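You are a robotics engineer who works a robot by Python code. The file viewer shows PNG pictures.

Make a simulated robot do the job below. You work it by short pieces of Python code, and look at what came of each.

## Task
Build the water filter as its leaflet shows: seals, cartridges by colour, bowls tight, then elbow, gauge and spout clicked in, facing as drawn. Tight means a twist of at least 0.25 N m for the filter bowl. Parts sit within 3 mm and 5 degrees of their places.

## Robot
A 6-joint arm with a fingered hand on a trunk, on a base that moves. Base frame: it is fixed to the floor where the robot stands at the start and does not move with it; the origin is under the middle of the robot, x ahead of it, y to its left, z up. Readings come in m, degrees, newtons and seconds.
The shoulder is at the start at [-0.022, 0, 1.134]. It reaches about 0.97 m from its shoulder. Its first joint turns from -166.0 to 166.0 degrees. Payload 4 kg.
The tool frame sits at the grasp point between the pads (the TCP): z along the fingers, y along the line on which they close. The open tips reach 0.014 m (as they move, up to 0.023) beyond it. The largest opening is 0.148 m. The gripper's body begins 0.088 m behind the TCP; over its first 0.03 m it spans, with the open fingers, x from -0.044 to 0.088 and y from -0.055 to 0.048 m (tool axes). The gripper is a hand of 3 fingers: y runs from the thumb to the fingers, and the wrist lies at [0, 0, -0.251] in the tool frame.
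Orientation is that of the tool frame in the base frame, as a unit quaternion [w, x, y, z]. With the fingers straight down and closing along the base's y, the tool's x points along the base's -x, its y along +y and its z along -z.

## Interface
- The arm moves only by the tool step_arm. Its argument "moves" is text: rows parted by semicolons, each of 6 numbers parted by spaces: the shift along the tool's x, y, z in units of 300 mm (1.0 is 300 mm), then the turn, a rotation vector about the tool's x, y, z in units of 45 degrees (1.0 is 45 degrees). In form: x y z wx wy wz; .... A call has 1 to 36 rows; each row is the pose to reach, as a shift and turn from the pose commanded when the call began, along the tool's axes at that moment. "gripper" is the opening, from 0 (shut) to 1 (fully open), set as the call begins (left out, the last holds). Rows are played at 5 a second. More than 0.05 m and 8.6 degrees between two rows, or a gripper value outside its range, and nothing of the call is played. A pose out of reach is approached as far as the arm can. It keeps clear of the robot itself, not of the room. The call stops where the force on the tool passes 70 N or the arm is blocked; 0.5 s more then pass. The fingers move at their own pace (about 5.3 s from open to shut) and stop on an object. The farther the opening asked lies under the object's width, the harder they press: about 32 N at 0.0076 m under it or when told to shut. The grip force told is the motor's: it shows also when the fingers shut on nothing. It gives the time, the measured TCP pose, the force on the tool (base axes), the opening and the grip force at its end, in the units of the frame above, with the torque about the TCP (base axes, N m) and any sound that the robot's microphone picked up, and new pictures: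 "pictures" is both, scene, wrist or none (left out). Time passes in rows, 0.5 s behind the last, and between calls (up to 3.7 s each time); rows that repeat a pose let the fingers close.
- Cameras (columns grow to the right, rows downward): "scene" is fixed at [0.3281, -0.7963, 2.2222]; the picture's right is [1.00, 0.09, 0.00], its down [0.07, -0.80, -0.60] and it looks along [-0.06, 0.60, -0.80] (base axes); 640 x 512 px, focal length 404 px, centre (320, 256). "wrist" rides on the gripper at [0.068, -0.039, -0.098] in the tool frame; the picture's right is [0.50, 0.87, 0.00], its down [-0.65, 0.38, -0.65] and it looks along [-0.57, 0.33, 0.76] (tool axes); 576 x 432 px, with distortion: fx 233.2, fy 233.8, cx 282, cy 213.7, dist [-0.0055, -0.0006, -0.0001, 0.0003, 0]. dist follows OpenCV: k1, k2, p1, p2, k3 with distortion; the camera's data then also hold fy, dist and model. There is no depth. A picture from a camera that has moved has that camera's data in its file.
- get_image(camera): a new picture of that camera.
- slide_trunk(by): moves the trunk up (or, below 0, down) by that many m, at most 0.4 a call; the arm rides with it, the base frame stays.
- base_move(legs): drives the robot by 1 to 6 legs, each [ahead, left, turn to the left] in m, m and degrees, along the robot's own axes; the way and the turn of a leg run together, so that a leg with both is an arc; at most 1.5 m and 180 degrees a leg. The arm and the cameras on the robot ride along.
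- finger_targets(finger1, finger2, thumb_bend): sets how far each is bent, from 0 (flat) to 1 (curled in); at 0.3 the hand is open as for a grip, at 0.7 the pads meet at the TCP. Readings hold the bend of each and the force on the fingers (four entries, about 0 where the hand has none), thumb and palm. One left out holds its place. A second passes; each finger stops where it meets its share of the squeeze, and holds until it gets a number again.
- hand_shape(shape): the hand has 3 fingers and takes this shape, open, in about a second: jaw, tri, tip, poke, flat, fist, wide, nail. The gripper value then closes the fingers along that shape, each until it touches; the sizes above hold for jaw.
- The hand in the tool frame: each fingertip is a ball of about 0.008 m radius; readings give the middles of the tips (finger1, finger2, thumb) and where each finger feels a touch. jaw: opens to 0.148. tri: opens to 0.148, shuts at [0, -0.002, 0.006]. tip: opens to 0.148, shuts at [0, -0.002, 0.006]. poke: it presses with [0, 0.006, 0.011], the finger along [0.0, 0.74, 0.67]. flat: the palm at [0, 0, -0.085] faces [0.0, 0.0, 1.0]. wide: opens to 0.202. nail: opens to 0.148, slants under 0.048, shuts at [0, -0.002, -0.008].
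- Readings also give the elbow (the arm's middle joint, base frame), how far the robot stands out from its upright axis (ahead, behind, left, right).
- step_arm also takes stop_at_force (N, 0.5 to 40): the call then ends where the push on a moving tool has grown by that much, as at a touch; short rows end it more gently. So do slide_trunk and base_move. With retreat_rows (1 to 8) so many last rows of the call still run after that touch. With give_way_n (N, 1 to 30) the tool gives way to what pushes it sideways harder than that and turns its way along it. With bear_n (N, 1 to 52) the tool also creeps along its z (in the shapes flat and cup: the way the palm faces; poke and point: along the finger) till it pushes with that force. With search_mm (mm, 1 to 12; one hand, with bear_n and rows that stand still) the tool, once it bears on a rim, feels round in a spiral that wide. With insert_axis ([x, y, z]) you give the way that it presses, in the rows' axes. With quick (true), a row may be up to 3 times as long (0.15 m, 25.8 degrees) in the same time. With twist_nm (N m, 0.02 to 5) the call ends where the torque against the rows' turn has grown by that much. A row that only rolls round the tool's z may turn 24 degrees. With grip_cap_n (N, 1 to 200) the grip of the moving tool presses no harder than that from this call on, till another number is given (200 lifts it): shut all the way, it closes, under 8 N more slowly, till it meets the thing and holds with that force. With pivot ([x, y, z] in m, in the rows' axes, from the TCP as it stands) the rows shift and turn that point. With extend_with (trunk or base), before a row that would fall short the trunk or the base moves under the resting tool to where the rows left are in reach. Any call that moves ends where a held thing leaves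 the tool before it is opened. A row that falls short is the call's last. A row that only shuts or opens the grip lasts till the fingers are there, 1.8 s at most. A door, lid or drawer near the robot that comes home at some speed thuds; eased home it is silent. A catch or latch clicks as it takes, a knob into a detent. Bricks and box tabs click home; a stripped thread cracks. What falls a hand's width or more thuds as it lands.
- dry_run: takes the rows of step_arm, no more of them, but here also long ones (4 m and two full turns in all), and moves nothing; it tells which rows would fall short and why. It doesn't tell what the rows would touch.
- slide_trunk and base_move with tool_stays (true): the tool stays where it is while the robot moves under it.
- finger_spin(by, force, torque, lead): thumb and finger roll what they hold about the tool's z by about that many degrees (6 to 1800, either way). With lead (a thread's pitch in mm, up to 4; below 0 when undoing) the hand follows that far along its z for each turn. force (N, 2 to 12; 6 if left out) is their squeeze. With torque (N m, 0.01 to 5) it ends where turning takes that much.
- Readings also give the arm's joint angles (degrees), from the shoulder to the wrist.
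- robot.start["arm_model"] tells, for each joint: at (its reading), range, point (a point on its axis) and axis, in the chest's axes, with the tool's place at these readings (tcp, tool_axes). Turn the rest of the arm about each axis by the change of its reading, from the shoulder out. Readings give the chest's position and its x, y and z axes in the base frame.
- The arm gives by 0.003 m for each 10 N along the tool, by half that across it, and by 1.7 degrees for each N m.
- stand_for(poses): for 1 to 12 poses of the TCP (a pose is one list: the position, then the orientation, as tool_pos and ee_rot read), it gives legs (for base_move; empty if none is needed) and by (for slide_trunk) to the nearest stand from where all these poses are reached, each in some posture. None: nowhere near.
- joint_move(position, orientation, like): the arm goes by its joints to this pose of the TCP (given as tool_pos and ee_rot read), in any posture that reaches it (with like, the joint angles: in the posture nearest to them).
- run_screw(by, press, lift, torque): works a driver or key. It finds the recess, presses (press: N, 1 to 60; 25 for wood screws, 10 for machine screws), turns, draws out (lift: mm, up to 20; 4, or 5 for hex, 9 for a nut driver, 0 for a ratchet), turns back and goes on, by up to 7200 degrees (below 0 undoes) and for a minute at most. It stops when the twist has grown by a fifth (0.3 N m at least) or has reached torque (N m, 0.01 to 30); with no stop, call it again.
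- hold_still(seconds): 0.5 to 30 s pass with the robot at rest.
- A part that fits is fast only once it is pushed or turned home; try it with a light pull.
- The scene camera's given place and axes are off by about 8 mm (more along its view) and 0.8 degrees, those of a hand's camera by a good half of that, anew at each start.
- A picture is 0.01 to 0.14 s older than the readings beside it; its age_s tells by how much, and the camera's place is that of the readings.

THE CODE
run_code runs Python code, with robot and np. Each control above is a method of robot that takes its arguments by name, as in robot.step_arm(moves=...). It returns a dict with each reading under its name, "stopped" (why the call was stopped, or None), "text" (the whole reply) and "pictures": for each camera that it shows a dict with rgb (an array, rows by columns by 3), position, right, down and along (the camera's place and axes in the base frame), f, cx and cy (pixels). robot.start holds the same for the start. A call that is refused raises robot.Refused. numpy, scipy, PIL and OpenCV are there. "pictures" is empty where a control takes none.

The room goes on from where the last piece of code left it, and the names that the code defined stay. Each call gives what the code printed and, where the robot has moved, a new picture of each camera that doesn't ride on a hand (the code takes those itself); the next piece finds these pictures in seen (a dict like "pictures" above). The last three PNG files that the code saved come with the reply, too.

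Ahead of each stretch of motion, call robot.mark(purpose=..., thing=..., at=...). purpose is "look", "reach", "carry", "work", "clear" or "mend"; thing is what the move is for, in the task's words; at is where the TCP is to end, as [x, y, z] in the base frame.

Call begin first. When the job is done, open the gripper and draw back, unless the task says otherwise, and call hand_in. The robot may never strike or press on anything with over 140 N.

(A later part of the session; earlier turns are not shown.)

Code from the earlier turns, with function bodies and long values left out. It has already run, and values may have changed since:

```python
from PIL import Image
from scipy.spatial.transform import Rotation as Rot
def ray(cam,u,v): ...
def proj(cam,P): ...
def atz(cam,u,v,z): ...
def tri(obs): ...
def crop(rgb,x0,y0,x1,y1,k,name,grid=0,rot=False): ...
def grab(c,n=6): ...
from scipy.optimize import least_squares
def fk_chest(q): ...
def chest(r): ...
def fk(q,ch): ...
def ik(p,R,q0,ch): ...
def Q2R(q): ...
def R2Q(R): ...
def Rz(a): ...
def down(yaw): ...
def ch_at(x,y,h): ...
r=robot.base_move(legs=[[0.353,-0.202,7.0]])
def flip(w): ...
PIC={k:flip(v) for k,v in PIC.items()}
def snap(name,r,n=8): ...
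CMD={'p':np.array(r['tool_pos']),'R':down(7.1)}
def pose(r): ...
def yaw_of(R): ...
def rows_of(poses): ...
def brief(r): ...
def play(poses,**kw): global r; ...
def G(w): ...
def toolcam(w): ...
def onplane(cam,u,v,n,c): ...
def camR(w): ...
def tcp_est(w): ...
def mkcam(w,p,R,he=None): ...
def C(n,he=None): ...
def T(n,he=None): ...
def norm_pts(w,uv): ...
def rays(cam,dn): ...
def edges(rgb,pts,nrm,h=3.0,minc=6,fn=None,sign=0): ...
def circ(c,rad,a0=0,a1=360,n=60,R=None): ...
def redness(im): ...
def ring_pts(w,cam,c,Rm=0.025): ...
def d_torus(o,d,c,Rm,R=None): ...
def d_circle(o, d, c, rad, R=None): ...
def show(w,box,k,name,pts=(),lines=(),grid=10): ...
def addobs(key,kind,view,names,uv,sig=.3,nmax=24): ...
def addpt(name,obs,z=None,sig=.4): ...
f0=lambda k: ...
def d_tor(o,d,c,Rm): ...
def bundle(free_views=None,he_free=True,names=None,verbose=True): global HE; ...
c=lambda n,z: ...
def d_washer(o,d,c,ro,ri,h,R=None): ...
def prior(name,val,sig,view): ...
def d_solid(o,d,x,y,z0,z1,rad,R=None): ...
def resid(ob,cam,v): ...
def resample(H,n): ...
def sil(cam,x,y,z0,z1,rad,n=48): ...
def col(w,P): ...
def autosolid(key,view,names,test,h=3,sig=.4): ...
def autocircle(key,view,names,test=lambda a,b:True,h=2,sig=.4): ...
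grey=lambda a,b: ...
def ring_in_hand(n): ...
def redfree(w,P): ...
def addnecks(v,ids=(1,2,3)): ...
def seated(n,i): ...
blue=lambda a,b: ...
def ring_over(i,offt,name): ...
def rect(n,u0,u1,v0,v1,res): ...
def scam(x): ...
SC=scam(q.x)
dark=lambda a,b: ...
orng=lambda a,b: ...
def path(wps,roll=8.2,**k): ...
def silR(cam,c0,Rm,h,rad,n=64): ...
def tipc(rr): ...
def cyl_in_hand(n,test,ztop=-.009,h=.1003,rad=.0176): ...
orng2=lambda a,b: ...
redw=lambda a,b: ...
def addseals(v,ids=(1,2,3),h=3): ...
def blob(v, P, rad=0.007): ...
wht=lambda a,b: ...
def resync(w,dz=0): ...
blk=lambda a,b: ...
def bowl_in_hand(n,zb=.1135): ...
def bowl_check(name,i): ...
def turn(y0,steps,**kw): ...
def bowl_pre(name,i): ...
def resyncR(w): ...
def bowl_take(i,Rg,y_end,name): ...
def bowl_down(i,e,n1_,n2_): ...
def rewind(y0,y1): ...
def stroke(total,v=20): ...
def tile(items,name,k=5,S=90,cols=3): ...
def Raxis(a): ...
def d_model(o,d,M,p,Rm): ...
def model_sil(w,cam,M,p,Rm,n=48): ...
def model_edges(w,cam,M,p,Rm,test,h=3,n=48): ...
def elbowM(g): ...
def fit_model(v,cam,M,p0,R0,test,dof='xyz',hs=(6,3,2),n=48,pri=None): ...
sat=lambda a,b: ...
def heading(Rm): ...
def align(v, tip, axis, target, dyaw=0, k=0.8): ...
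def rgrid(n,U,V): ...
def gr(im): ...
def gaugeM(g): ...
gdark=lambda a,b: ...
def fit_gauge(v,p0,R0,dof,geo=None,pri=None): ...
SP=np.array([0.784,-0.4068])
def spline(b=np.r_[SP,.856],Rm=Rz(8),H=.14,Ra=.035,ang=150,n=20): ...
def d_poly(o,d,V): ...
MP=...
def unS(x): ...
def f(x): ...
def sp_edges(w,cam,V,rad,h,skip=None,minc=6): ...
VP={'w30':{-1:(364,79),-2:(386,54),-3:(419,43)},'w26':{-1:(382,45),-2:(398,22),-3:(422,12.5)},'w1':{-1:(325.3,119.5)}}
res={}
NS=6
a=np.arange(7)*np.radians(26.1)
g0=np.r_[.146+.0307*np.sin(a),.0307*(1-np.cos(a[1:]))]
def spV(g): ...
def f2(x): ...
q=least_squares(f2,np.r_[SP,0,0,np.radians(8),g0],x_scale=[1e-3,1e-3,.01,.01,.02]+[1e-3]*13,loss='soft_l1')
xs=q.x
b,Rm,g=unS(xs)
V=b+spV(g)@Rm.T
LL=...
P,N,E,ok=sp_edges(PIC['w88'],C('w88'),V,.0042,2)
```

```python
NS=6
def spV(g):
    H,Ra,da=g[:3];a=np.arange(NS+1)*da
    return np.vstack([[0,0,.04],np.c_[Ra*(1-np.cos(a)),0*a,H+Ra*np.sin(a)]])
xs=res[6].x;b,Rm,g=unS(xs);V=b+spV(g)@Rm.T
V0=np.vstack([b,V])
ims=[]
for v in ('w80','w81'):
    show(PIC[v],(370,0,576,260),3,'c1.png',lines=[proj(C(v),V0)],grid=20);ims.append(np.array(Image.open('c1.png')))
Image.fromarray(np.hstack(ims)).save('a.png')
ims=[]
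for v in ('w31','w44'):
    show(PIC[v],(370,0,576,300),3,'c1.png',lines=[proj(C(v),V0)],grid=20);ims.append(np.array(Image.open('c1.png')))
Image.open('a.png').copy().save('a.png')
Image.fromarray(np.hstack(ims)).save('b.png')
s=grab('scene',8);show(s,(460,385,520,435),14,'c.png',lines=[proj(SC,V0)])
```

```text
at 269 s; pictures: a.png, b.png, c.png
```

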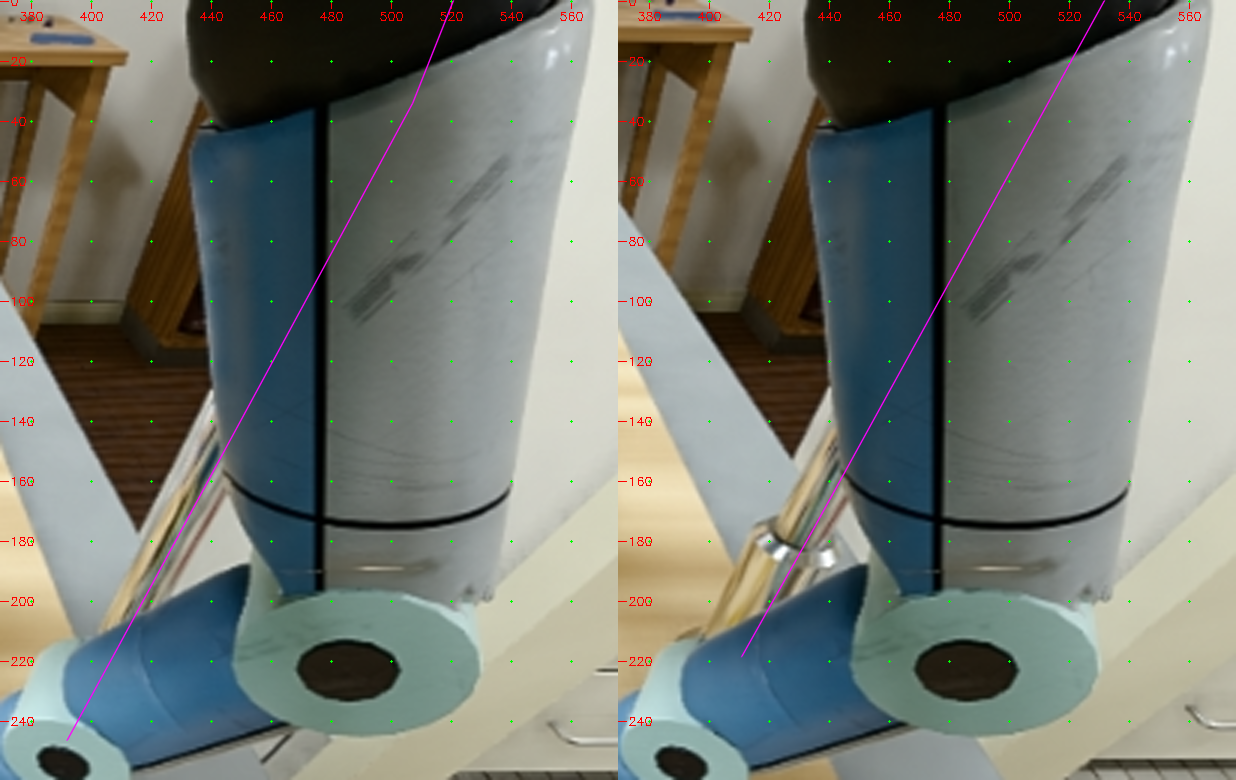

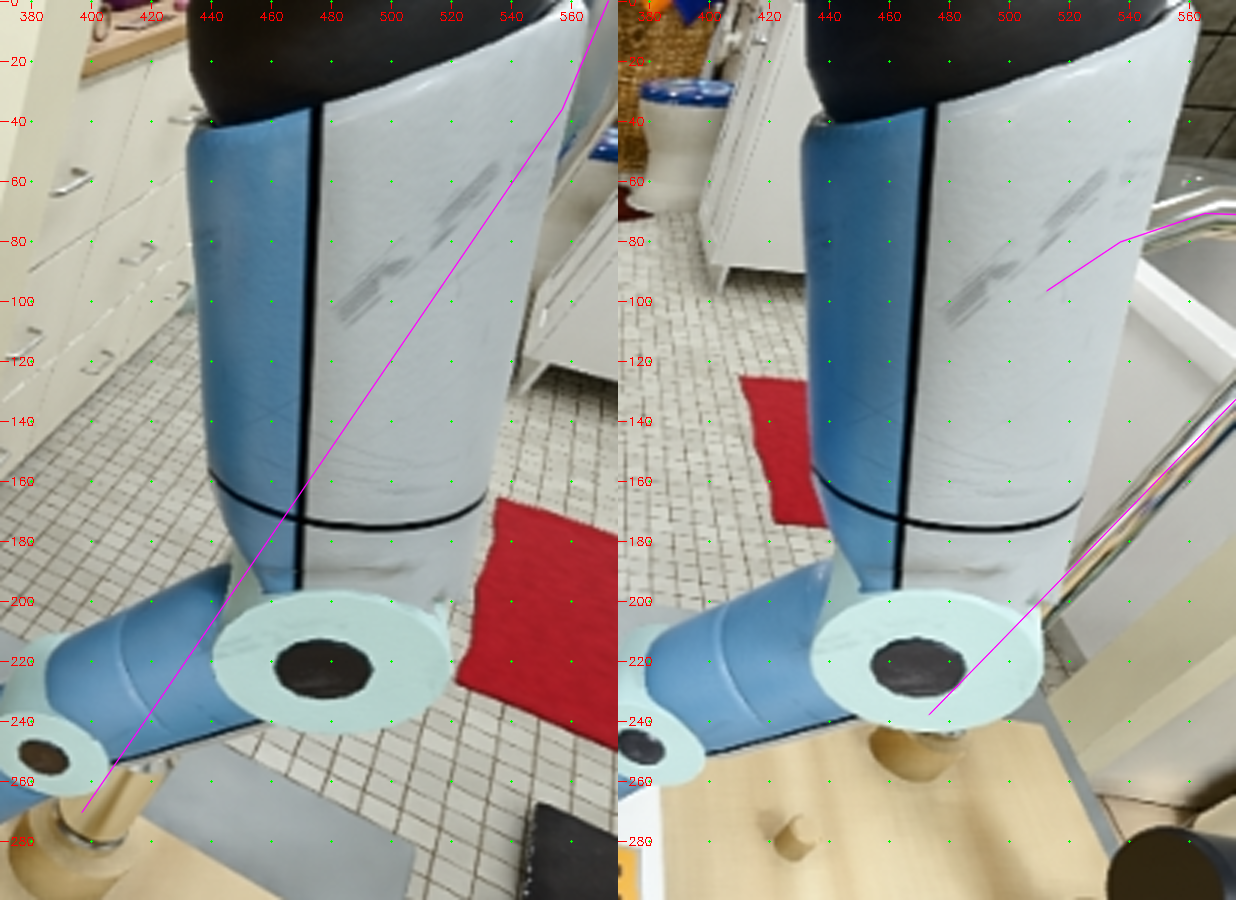

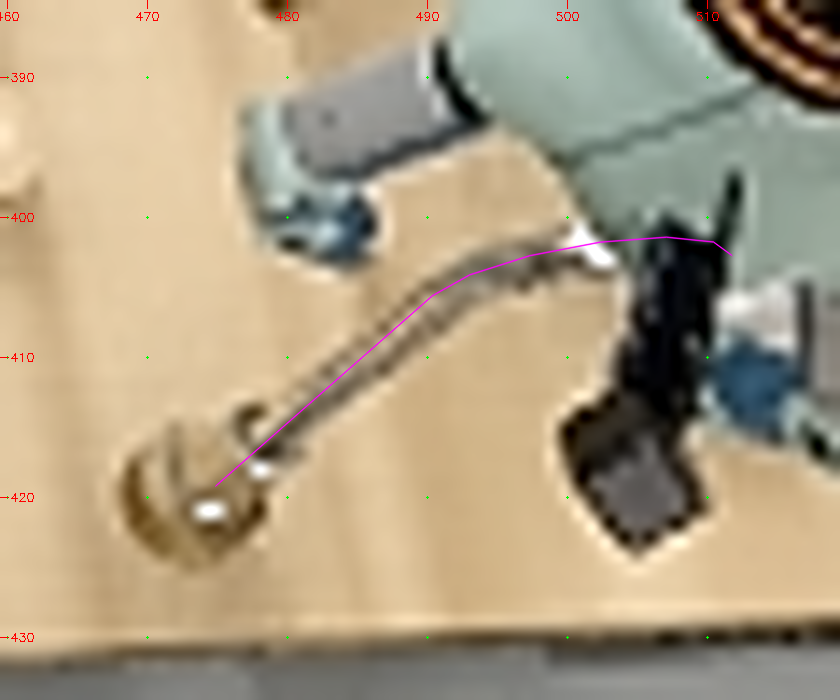

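```python
SPP={'w88':[(298.5,322),(301.3,300),(303.3,280)],'w80':[(414.3,200),(425.3,180),(436.5,160)],'w81':[(429.3,180),(438.5,163)],'w30':[(402,266),(410,256)],'w26':[(408,201),(420,178),(433,153)],'w1':[(304.3,198),(305.5,175),(306.8,155)],'w44':[(520,192),(545,165.5),(570,139)],'w41':[(535,133),(545,120)]}
def fl(x,views):
    A=np.r_[x[:2],.856];B=A+np.r_[x[2:4],1]*.14;out=[]
    for v in views:
        o,d=rays(C(v),norm_pts(PIC[v],SPP[v]));n=np.cross(d,B-A);n/=np.linalg.norm(n,axis=1)[:,None];out.append(n@(A-o)*1e3)
    return np.concatenate(out)
for views in (['w88','w80','w81'],['w88','w80','w81','w30','w26'],list(SPP)):
    q=least_squares(fl,np.r_[SP,0,0],args=(views,),x_scale=[1e-3,1e-3,.01,.01]);print(views,q.x,'at .951',q.x[:2]+q.x[2:]*.095,q.fun.round(1))
```

```text
['w88', 'w80', 'w81'] [ 0.7853 -0.4065  0.0184 -0.0062] at .951 [ 0.7871 -0.4071] [ 0.1 -0.2  0.1  0.1  0.1 -0.1 -0.1  0. ]
['w88', 'w80', 'w81', 'w30', 'w26'] [ 0.7848 -0.4061  0.0201 -0.0119] at .951 [ 0.7867 -0.4072] [-0.5 -0.5 -0.   0.2  0.3  0.2 -0.1  0.1 -0.6 -1.3  0.7  0.2 -0.3]
['w88', 'w80', 'w81', 'w30', 'w26', 'w1', 'w44', 'w41'] [ 0.786  -0.4073 -0.0026  0.0097] at .951 [ 0.7858 -0.4064] [ 0.  -1.7 -2.4  0.2  0.1 -0.1  0.1  0.2 -0.8 -1.2  0.4  0.5  0.6 -0.2 -0.7 -1.4 -0.9 -0.2  0.3 -2.8 -2.3]
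at 269 s; pictures: none, as the robot has not moved
```

```python
SG=np.array([0.7872,-0.4069])
robot.mark(purpose='reach',thing='spout',at=[0.7872,-0.4069,0.962])
play(path([(np.r_[SG,1.03],down(38)),(np.r_[SG,.962],down(38))],step=.02,blend=.01),gripper=G(.034))
w=snap('w89',r)
Image.fromarray(w['rgb']).resize((1152,864),Image.LANCZOS).save('a.png')
```

```text
t 270.5 stop None | p [ 0.7865 -0.4064  0.9624] err [-0.0007  0.0005  0.0004] yaw 37.8 z [0.0012 0.0025] | F [0.3, -0.3, 0.4] M [0.0, 0.0, 0.0] | w 0.0337 gf 0.0 [0.0, 0.1, 0.0, 0.1, 0.1, 0.1] | q [34.9, 25.9, 0.0, 103.8, 6.0, 44.6, -159.5]
    fingertips: [[0.021, 0.0123, 0.0054], [-0.0202, 0.012, 0.0059], [0.0, -0.0247, 0.0063]]
    joints allow a turn about the tool's z of: [330.0, -10.0]
w89 cam in tool [ 0.0681 -0.0386 -0.0962] [-0.5663  0.3257  0.7571] fk-tcp [-0.0003 -0.0004 -0.0004]
at 270 s; pictures: scene, a.png
```

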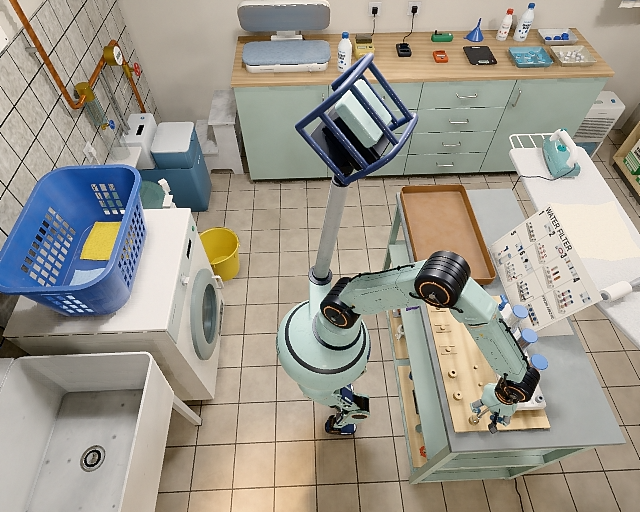

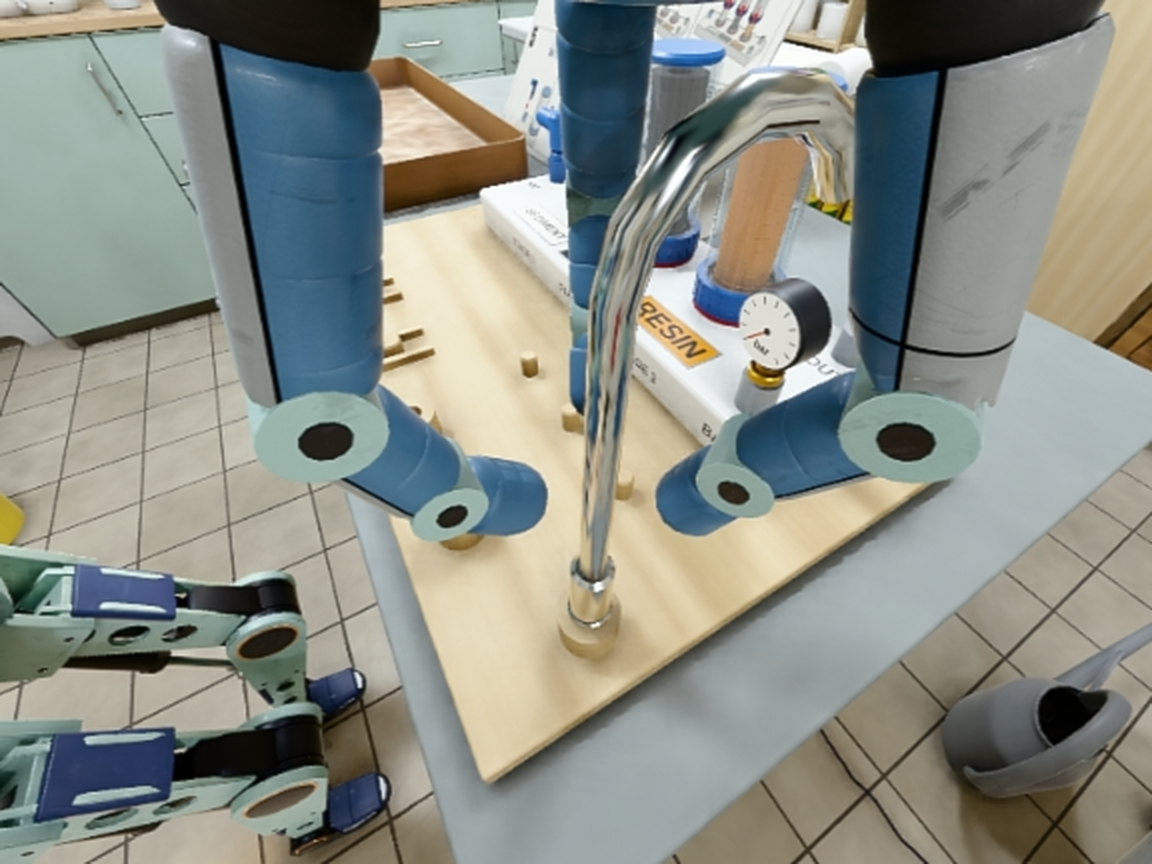

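```python
b=np.array([.7853,-.4065,.856]);Rm=Rot.from_rotvec([.0062,.0184,0]).as_matrix()@Rz(8);V=b+spV([.146,.03,np.radians(26.5)])@Rm.T
P,N,E,ok=sp_edges(PIC['w89'],C('w89'),V,.0042,2)
show(PIC['w89'],(270,20,450,200),6,'a.png',pts=[P],lines=[proj(C('w89'),V)])
show(PIC['w89'],(250,190,350,340),7,'b.png',pts=[P],lines=[proj(C('w89'),V)])
```

```text
at 270 s; pictures: a.png, b.png
```

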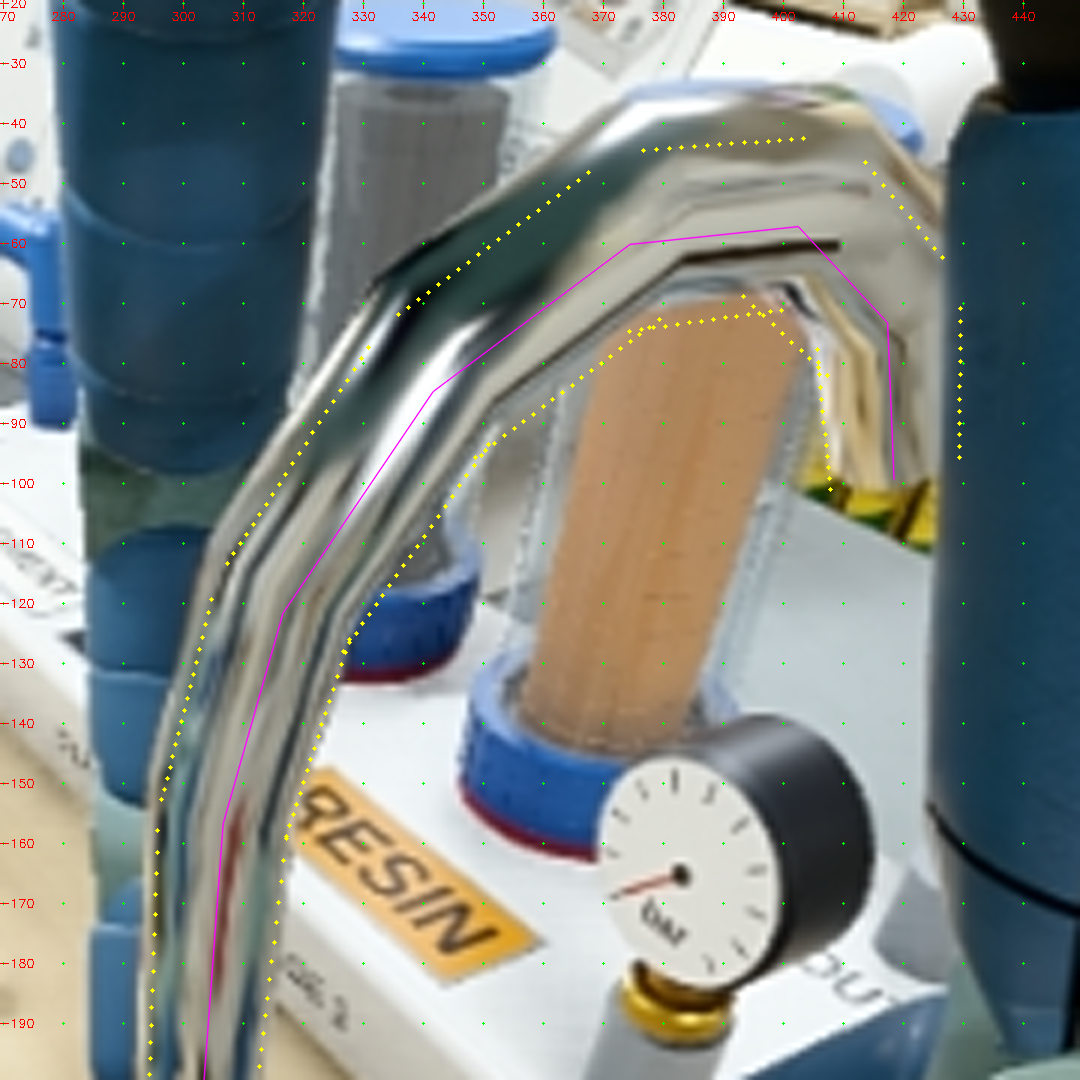

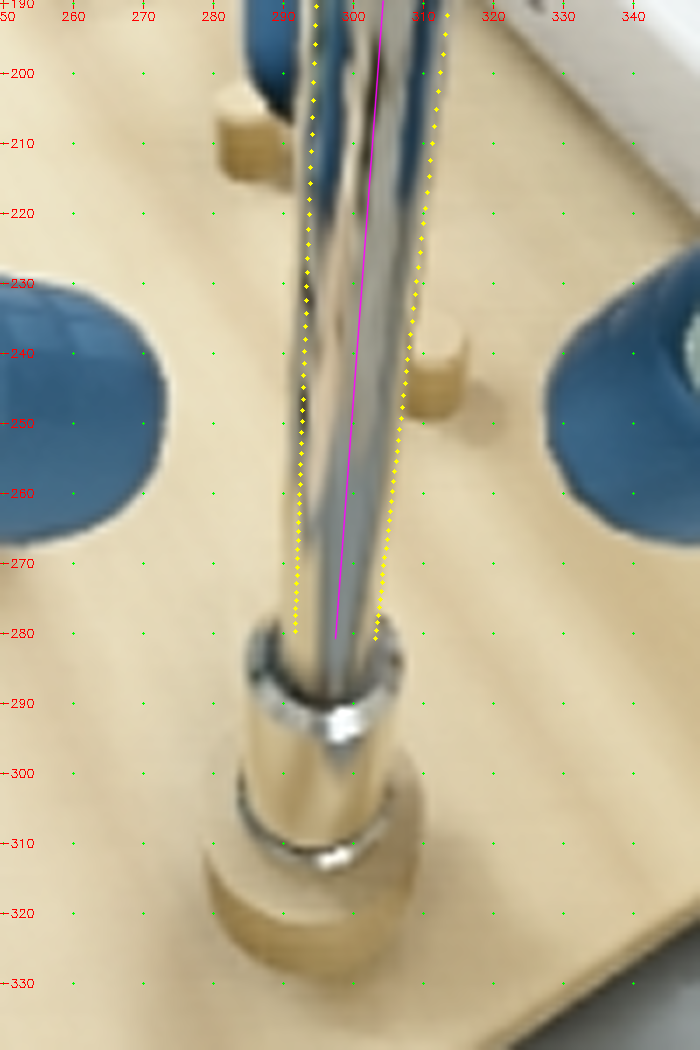

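```python
MP={'w88':[(298.5,322),(301.3,300),(303.3,280),(304.6,270),(310,258),(322,243),(341,229),(360,222.5)],'w80':SPP['w80'],'w81':SPP['w81'],'w87':[(570,386.5)],'w89':[(296.3,280),(299.2,245),(302.5,200),(294.6,305)]}
VP={'w30':{-1:(364,79),-2:(386,54),-3:(419,43)},'w26':{-1:(382,45),-2:(398,22),-3:(422,12.5)},'w87':{-1:(539.5,369.5)},'w89':dict(zip(range(1,8),[(306,154),(315.5,115),(341,78),(376.5,51),(406,51),(419.5,75),(419,99)]))}
q=least_squares(f,np.r_[.7853,-.4065,.006,.018,np.radians(8),.148,.03,np.radians(27)],x_scale=[1e-3,1e-3,.01,.01,.02,1e-3,1e-3,.01],loss='soft_l1');xs=q.x
b,Rm,g=unS(xs);V=b+spV(g)@Rm.T;print(b,Rm[:,2],np.degrees(xs[4]),g[:2],np.degrees(g[2]));print(q.fun.round(1));print(np.sqrt(np.diag(np.linalg.pinv(q.jac.T@q.jac))))
P,N,E,ok=sp_edges(PIC['w89'],C('w89'),V,.0045,1.5)
show(PIC['w89'],(270,20,450,200),6,'a.png',pts=[P,E[ok]],lines=[proj(C('w89'),V)])
print(V,tcp_est(PIC['w89'])[0], b+Rm[:,2]*.1)
```

```text
[ 0.7847 -0.4069  0.856 ] [0.0206 0.0019 0.9998] 7.500961564626335 [0.1476 0.0303] 27.009281342481287
[-0.4 -0.8 -0.7 -0.5 -0.2  0.8  1.3  1.7  0.5  0.1 -0.4  6.8  0.5 -0.  -0.4 -0.   0.6 -0.  -0.3 24.  -0.4 -1.   0.2  0.1  0.7 -0.9  0.1  0.7 -0.5
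  0.3  0.  -2.8  0.2 -0.2]
[0.0007 0.0006 0.0049 0.0049 0.0099 0.0003 0.0002 0.0032]
[[ 0.7855 -0.4068  0.896 ]
 [ 0.7877 -0.4066  1.0035]
 [ 0.7913 -0.4062  1.0172]
 [ 0.8007 -0.405   1.0278]
 [ 0.8137 -0.4032  1.033 ]
 [ 0.8277 -0.4014  1.0316]
 [ 0.8395 -0.3998  1.0239]
 [ 0.8466 -0.3989  1.0117]] [ 0.7867 -0.4066  0.9622] [ 0.7868 -0.4067  0.956 ]
at 270 s; pictures: a.png
```

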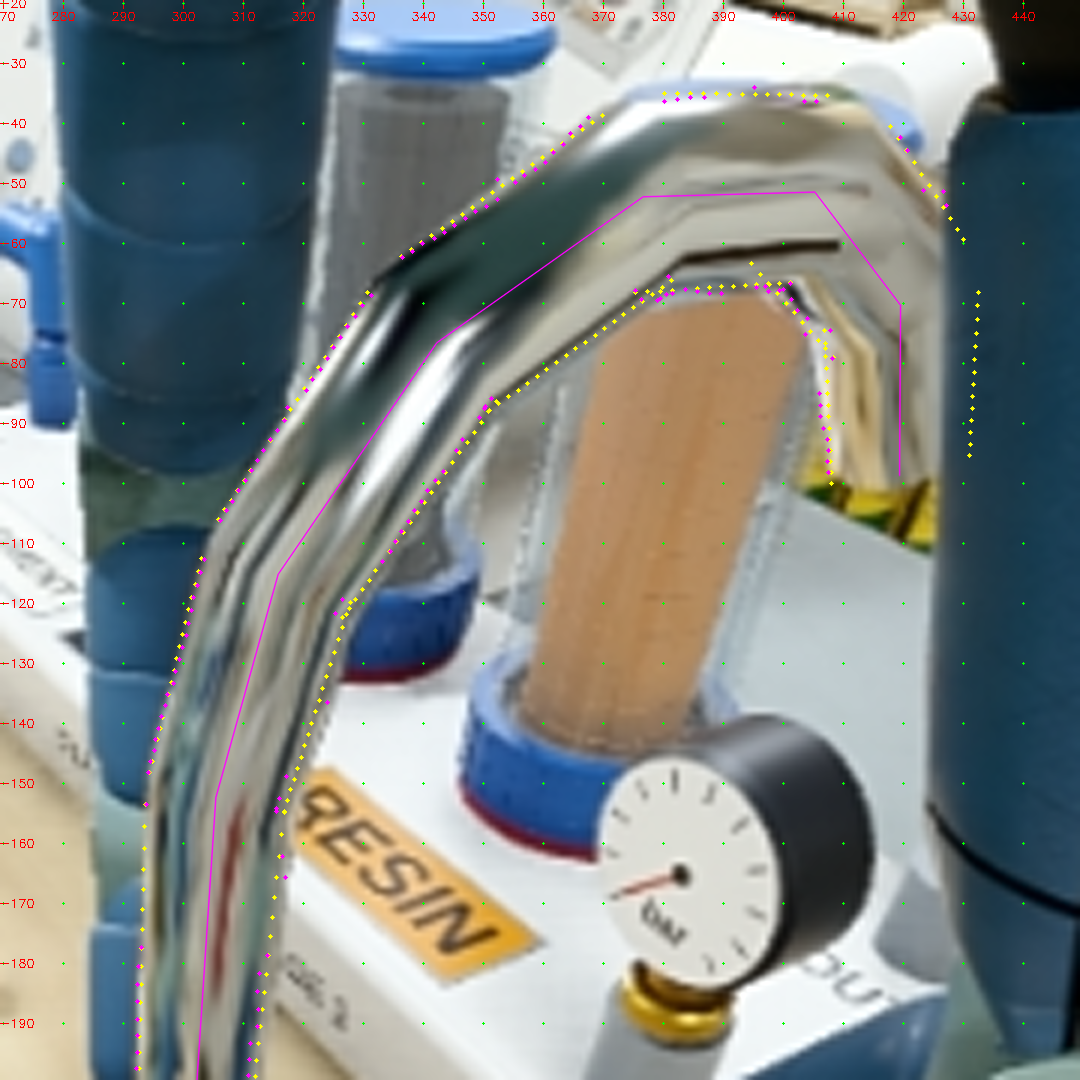

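```python
SGEO=np.array([.148,.030,np.radians(27)])
def fit_spout(v,b0,R0,pri=(.002,.002,.002,.02,.02,.06),hs=(4,2.5,1.5),cam=None,keep=None,zp=.1,extra=None):
    w=PIC[v];cam=cam or C(v);L=spV(SGEO)-[0,0,zp];c0=b0+R0[:,2]*zp;x=np.zeros(6)
    def un(x): Rm=Rot.from_rotvec(x[3:]).as_matrix()@R0;return c0+x[:3],Rm
    for h in hs:
        c_,Rm=un(x);V=c_+L@Rm.T;P,N,E,ok=sp_edges(w,cam,V,.0045,h)
        o,d=rays(cam,norm_pts(w,P));ok&=d_poly(o,d,V)>.0043
        if keep: ok&=keep(E)
        E=E[ok];o,d=rays(cam,norm_pts(w,E))
        def f_(x):
            c_,Rm=un(x);return np.r_[(d_poly(o,d,c_+L@Rm.T)-.0045)/.00025,x/np.array(pri),extra(c_-Rm[:,2]*zp,Rm) if extra else []]
        q=least_squares(f_,x,loss='soft_l1',x_scale=[1e-3]*3+[.02]*3);x=q.x
    c_,Rm=un(x);print(v,len(E),'rms',np.std(q.fun)*.25,'sd',np.sqrt(np.diag(np.linalg.pinv(q.jac.T@q.jac))))
    return c_-Rm[:,2]*zp,Rm,E
b89,R89,E=fit_spout('w89',b,Rm,hs=(2,1.5),keep=lambda E:E[:,0]<423);print(b89,R89[:,2],heading(R89))
play([(CMD['p'],CMD['R'])]*3,gripper=0,grip_cap_n=25)
w=snap('w90',r)
b90,R90,E=fit_spout('w90',b,Rm,keep=lambda E:E[:,0]<415);print(b90,R90[:,2],heading(R90))
show(w,(230,20,450,340),3,'a.png',pts=[E],grid=20)
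```

```text
w89 262 rms 0.29011310520701106 sd [0.0002 0.0005 0.0001 0.0056 0.0031 0.0042]
[ 0.7844 -0.4046  0.8554] [0.0357 0.0093 0.9993] 5.821577117236554
t 272.2 stop None | p [ 0.7881 -0.4061  0.9613] err [ 0.0009  0.0008 -0.0007] yaw 37.8 z [0. 0.] | F [-0.1, 0.4, -0.6] M [0.0, 0.03, 0.03] | w 0.0056 gf 25.2 [24.1, 21.9, 0.1, 0.0, 22.2, 0.0] | q [34.9, 25.9, 0.0, 103.8, 6.0, 44.6, -159.5]
    mean force: [0.0, -0.22, 0.21]
    fingertips: [[0.0102, 0.0046, 0.0047], [-0.0085, 0.0043, 0.0054], [0.0003, -0.0064, 0.0045]]
    touch: [[0.0056, 0.0045, 0.0055], [-0.0033, 0.003, 0.005], [0.0002, -0.0035, 0.0052]]
    joints allow a turn about the tool's z of: [330.0, -10.0]
w90 cam in tool [ 0.0696 -0.0376 -0.0971] [-0.5679  0.3268  0.7555] fk-tcp [-0.0018 -0.0007  0.0006]
w90 157 rms 0.32782748027438174 sd [0.0002 0.0003 0.0001 0.004  0.0026 0.0048]
[ 0.7914 -0.3894  0.8549] [-0.0196 -0.1007  0.9947] 8.09116699136916
at 272 s; pictures: scene, a.png
```

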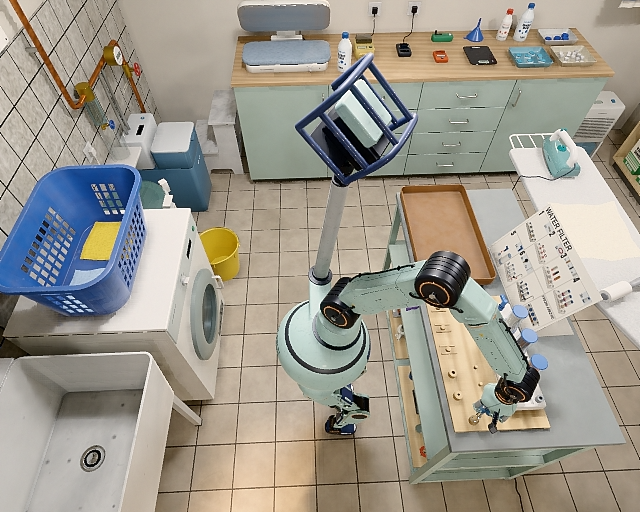

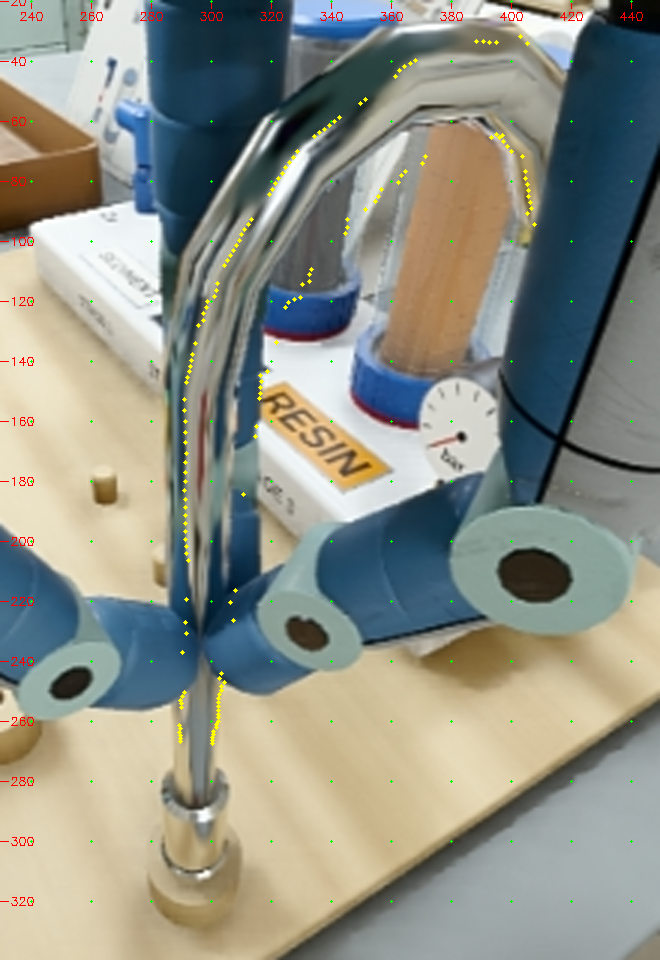

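```python
b90,R90,E=fit_spout('w90',np.array([.7847,-.4065,.8555]),Rz(8),pri=(.001,.001,.001,.005,.005,.05),keep=lambda E:(E[:,0]<405)&((E[:,1]<210)|(E[:,1]>250)));print(b90,R90[:,2],heading(R90))
show(w,(230,20,450,340),3,'b.png',pts=[E],grid=20)
OUT=c('out','sockz')
robot.mark(purpose='carry',thing='spout',at=[float(OUT[0]),float(OUT[1]),0.999])
p0=CMD['p'].copy()
first=[(p0+[0,0,dz],down(38)) for dz in (.005,.013,.024)]
sv=dict(CMD);CMD['p']=first[-1][0]
rest=path([(np.r_[p0[:2],1.04],down(38)),(np.array([.90,-.39,1.085]),down(-12)),(np.r_[OUT[:2],1.07],down(-52)),(np.r_[OUT[:2],1.04],down(-52))],step=.03,blend=.02)
CMD.update(sv)
print(np.array([q[0] for q in rest]))
play(first+rest)
w=snap('w91',r)
Image.fromarray(w['rgb']).resize((1152,864),Image.LANCZOS).save('a.png')
```

```text
w90 171 rms 0.3013450034786357 sd [0.0002 0.0004 0.0001 0.0044 0.0021 0.005 ]
[ 0.7843 -0.4045  0.8565] [ 0.0082 -0.0025  1.    ] 5.7175241486466675
[[ 0.7872 -0.4069  0.9962]
 [ 0.7872 -0.4069  1.0181]
 [ 0.7929 -0.406   1.0402]
 [ 0.8096 -0.4035  1.0489]
 [ 0.8275 -0.4009  1.0561]
 [ 0.8454 -0.3982  1.0632]
 [ 0.8634 -0.3955  1.0704]
 [ 0.8813 -0.3928  1.0775]
 [ 0.8992 -0.3887  1.0832]
 [ 0.917  -0.3786  1.0821]
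 [ 0.9347 -0.3667  1.0792]
 [ 0.9524 -0.3549  1.0762]
 [ 0.9702 -0.343   1.0732]
 [ 0.9855 -0.3327  1.0666]
 [ 0.9892 -0.3303  1.0502]
 [ 0.9892 -0.3303  1.04  ]]
t 276.4 stop None | p [ 0.9906 -0.3314  1.0396] err [ 0.0014 -0.0011 -0.0004] yaw -52.1 z [-0.0027  0.0036] | F [-1.3, 1.1, -0.1] M [0.01, 0.02, 0.0] | w 0.0059 gf 25.4 [25.5, 23.5, 0.0, 0.0, 20.6, 0.0] | q [20.9, 46.1, 0.0, 50.1, 2.8, 77.4, -52.2]
    fingertips: [[0.0096, 0.0066, 0.005], [-0.0083, 0.005, 0.0051], [-0.0004, -0.0065, 0.004]]
    touch: [[0.0061, 0.0038, 0.0055], [-0.004, 0.0044, 0.0053], [0.0012, -0.0031, 0.0053]]
    joints allow a turn about the tool's z of: [220.0, -120.0]
w91 cam in tool [ 0.0693 -0.0389 -0.0961] [-0.567  0.327  0.756] fk-tcp [-0.0006  0.0007  0.0006]
at 276 s; pictures: scene, b.png, a.png
```

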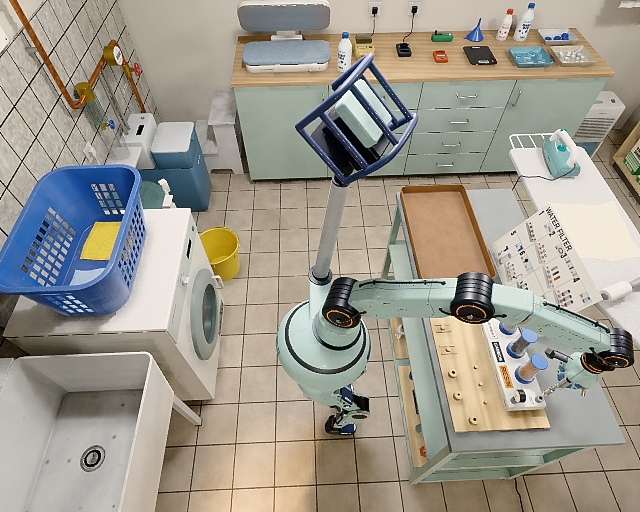

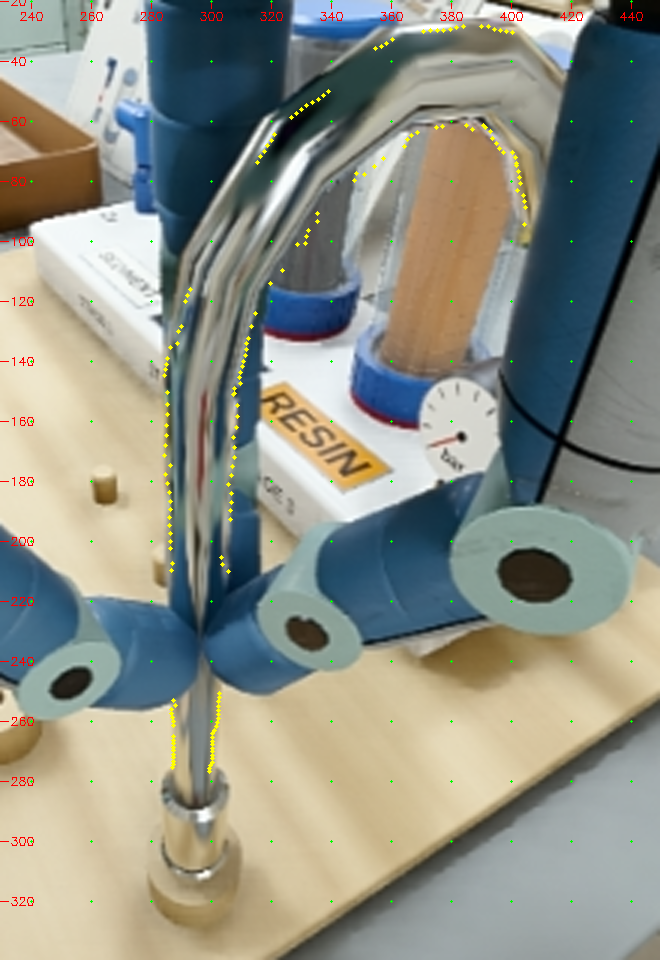

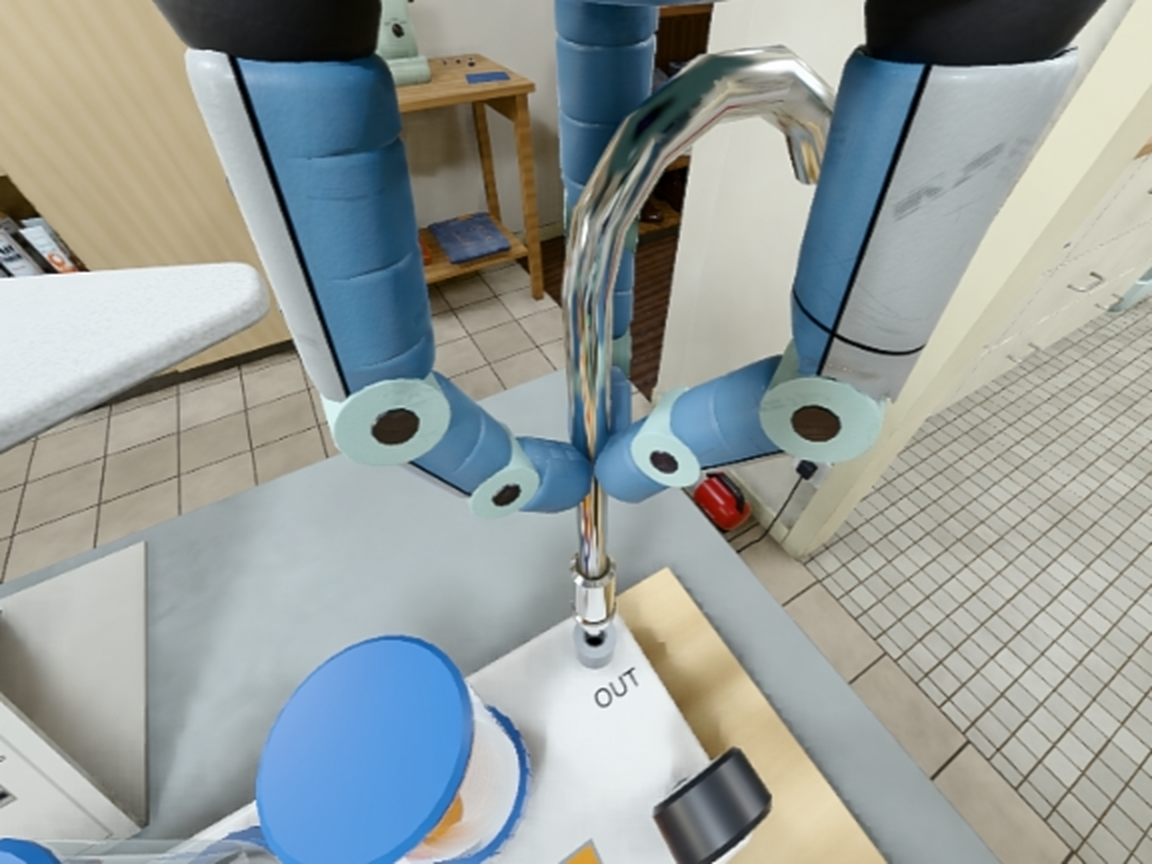

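```python
ims=[]
for v in ('w89','w90','w91'):
    crop(PIC[v]['rgb'],275,250,320,340,9,'c1.png',10);ims.append(np.array(Image.open('c1.png')))
Image.fromarray(np.hstack(ims)).save('a.png')
crop(PIC['w91']['rgb'],270,15,430,225,5,'b.png',10)
s91=grab('scene',12)
pp,RR=tcp_est(PIC['w91']);p90,Rt90=tcp_est(PIC['w90'])
bb=pp+RR@Rt90.T@(np.array([.7847,-.4065,.856])-p90);Rs=Rz(-82);V=np.vstack([bb-[0,0,.018],bb,bb+spV(SGEO)@Rs.T]);print(bb,pp,p90)
show(s91,(535,365,600,425),15,'c.png',pts=[proj(SC,V)],lines=[proj(SC,circ(OUT,.0108))])
```

```text
[ 0.9894 -0.3281  0.9338] [ 0.99   -0.3312  1.0394] [ 0.7874 -0.4063  0.9616]
at 276 s; pictures: a.png, b.png, c.png
```

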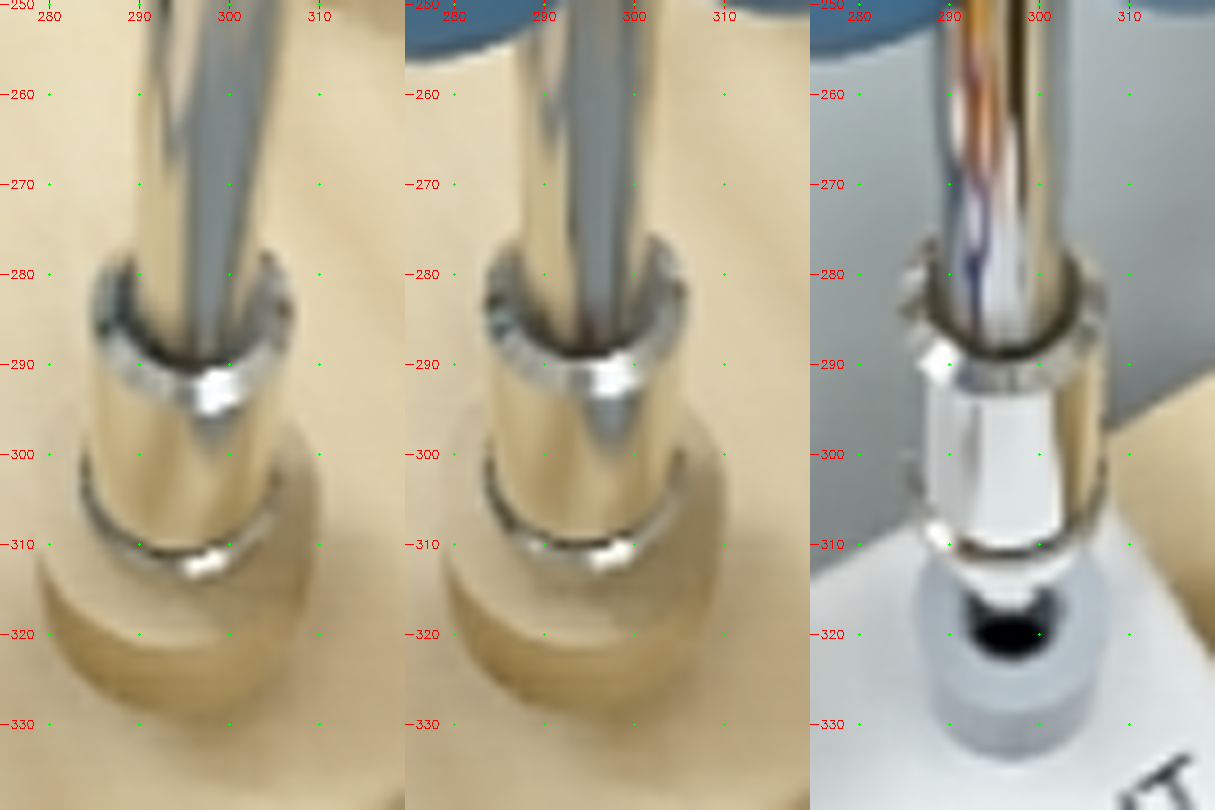

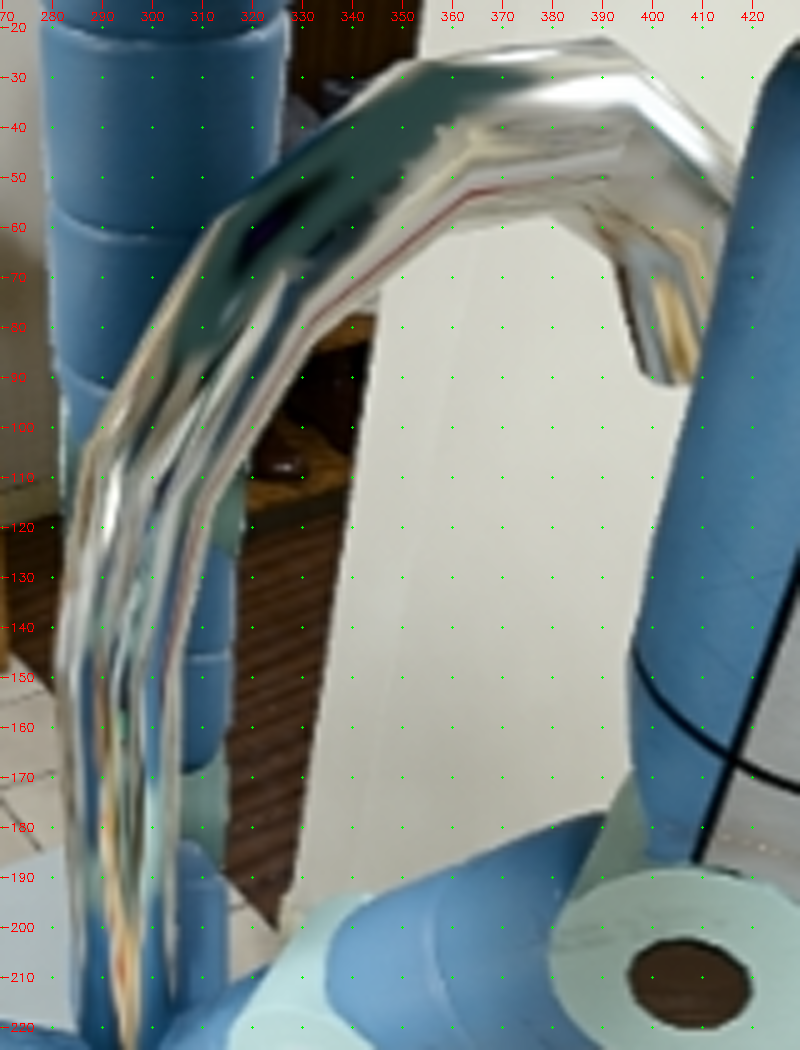

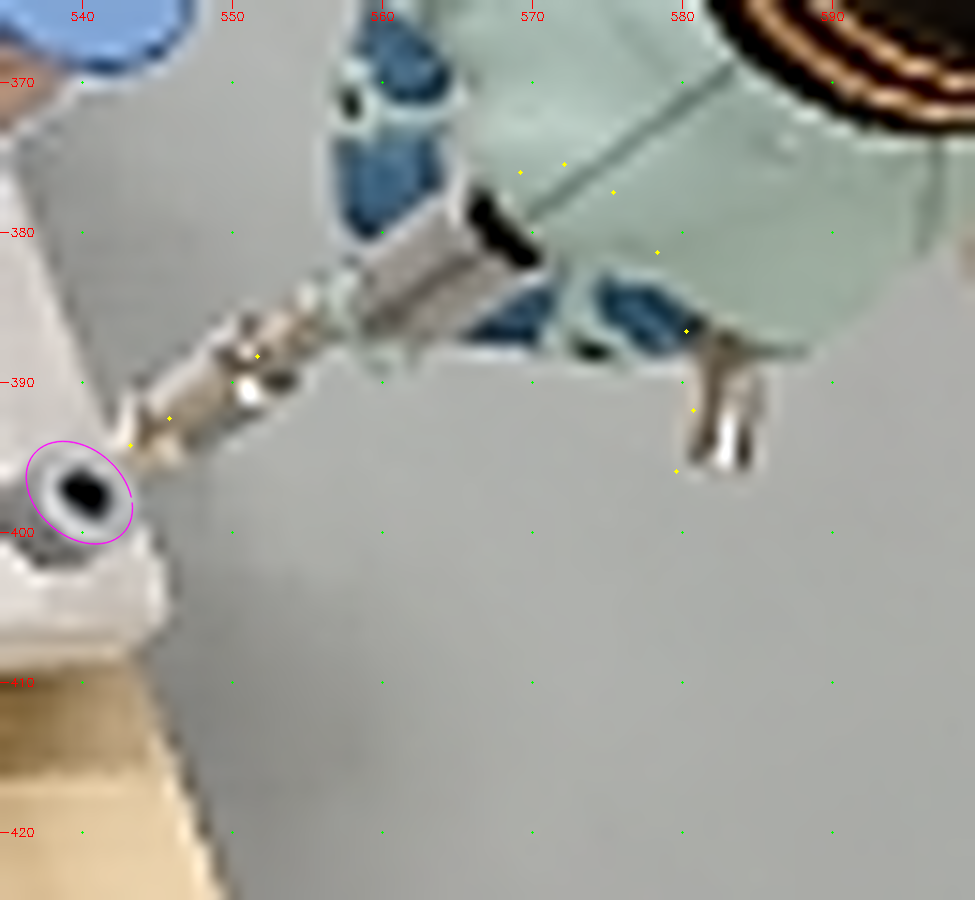

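```python
E=autosolid('outsock','w91',['outx','outy','topz','sockz','sockr2'],grey);print(len(E));bundle(['w91'],False)
# collar heights from the standing spout
print([ (z,proj(C('w89'),b+Rm[:,2]*z)) for z in (-.004,-.002,0,.002,.03,.033,.036,.039)])
def manual(v,b0,R0,outl,cen,scene=None):
    cam=C(v);o,d=rays(cam,norm_pts(PIC[v],outl))
    def un(x): Rm=Rot.from_rotvec(x[3:]).as_matrix()@R0;return b0+R0[:,2]*.1+x[:3]-Rm[:,2]*.1,Rm
    def f_(x):
        b_,R_=un(x);V=b_+spV(SGEO)@R_.T;out=[(d_poly(o,d,V)-.0045)/.0003,x[:3]/.002]
        for z,uv in cen.items(): out.append((proj(cam,b_+R_[:,2]*z)-uv)/.5)
        if scene is not None: out.append((proj(SC,V[-1])-scene)/.5)
        return np.concatenate(out)
    best=min([least_squares(f_,np.r_[0,0,0,a,b_,c_],loss='soft_l1',x_scale=[1e-3]*3+[.02]*3) for a in (-.03,0,.03) for b_ in (-.03,0,.03) for c_ in (-.1,0,.1,.2)],key=lambda q:q.cost)
    b_,R_=un(best.x);print(v,b_,R_[:,2],heading(R_),best.fun.round(1),np.sqrt(np.diag(np.linalg.pinv(best.jac.T@best.jac))));return b_,R_
o91=[(281.3,155),(283.7,125),(299.5,81),(331,42),(370,24.6),(405,35),(305.3,170),(309,134),(323,100),(349,70),(370,58.6),(386,61.5),(394.5,78),(397,87),(284,200),(304.3,200),(288,260),(303.3,260),(289,274),(302.8,274)]
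b91,R91=manual('w91',bb,Rs,o91,{})
b91,R91,E=fit_spout('w91',b91,R91,hs=(1.5,1.2),keep=lambda E:(E[:,0]<412)&((E[:,1]<210)|(E[:,1]>255)));print(b91,R91[:,2],heading(R91))
V=np.vstack([b91-R91[:,2]*.018,b91,b91+spV(SGEO)@R91.T]);print(proj(SC,V[-1]))
show(PIC['w91'],(250,15,430,340),3,'a.png',pts=[E],lines=[proj(C('w91'),V)],grid=20)
```

```text
39
w91 dp [-0.4  0.7  0.3] [ 0.08  0.06 -0.  ] p [ 0.9896 -0.3305  1.0396]

worst [(1.9, 'outx', 'w91')]
[(-0.004, array([295.2181, 304.3747])), (-0.002, array([295.2783, 303.4804])), (0, array([295.3394, 302.5726])), (0.002, array([295.4014, 301.6512])), (0.03, array([296.3783, 287.1214])), (0.033, array([296.4968, 285.3588])), (0.036, array([296.6183, 283.5505])), (0.039, array([296.743 , 281.6948]))]
w91 [ 0.982  -0.3264  0.9358] [ 0.0529 -0.0009  0.9986] -81.02602593228882 [-0.2  0.8  1.1  1.5 -0.1 -0.4  0.9  0.3  0.6  0.7  0.  -0.1  0.6 -1.   0.2  0.2  0.3  0.4  0.1 -0.2 -1.1  0.8  1. ] [0.0014 0.0006 0.0004 0.0091 0.0198 0.0153]
w91 231 rms 0.22756373048101433 sd [0.0005 0.0002 0.0001 0.0025 0.0057 0.0039]
[ 0.9802 -0.3262  0.936 ] [0.0595 0.0008 0.9982] -80.68374159247162
[580.2237 395.0192]
at 276 s; pictures: a.png
```

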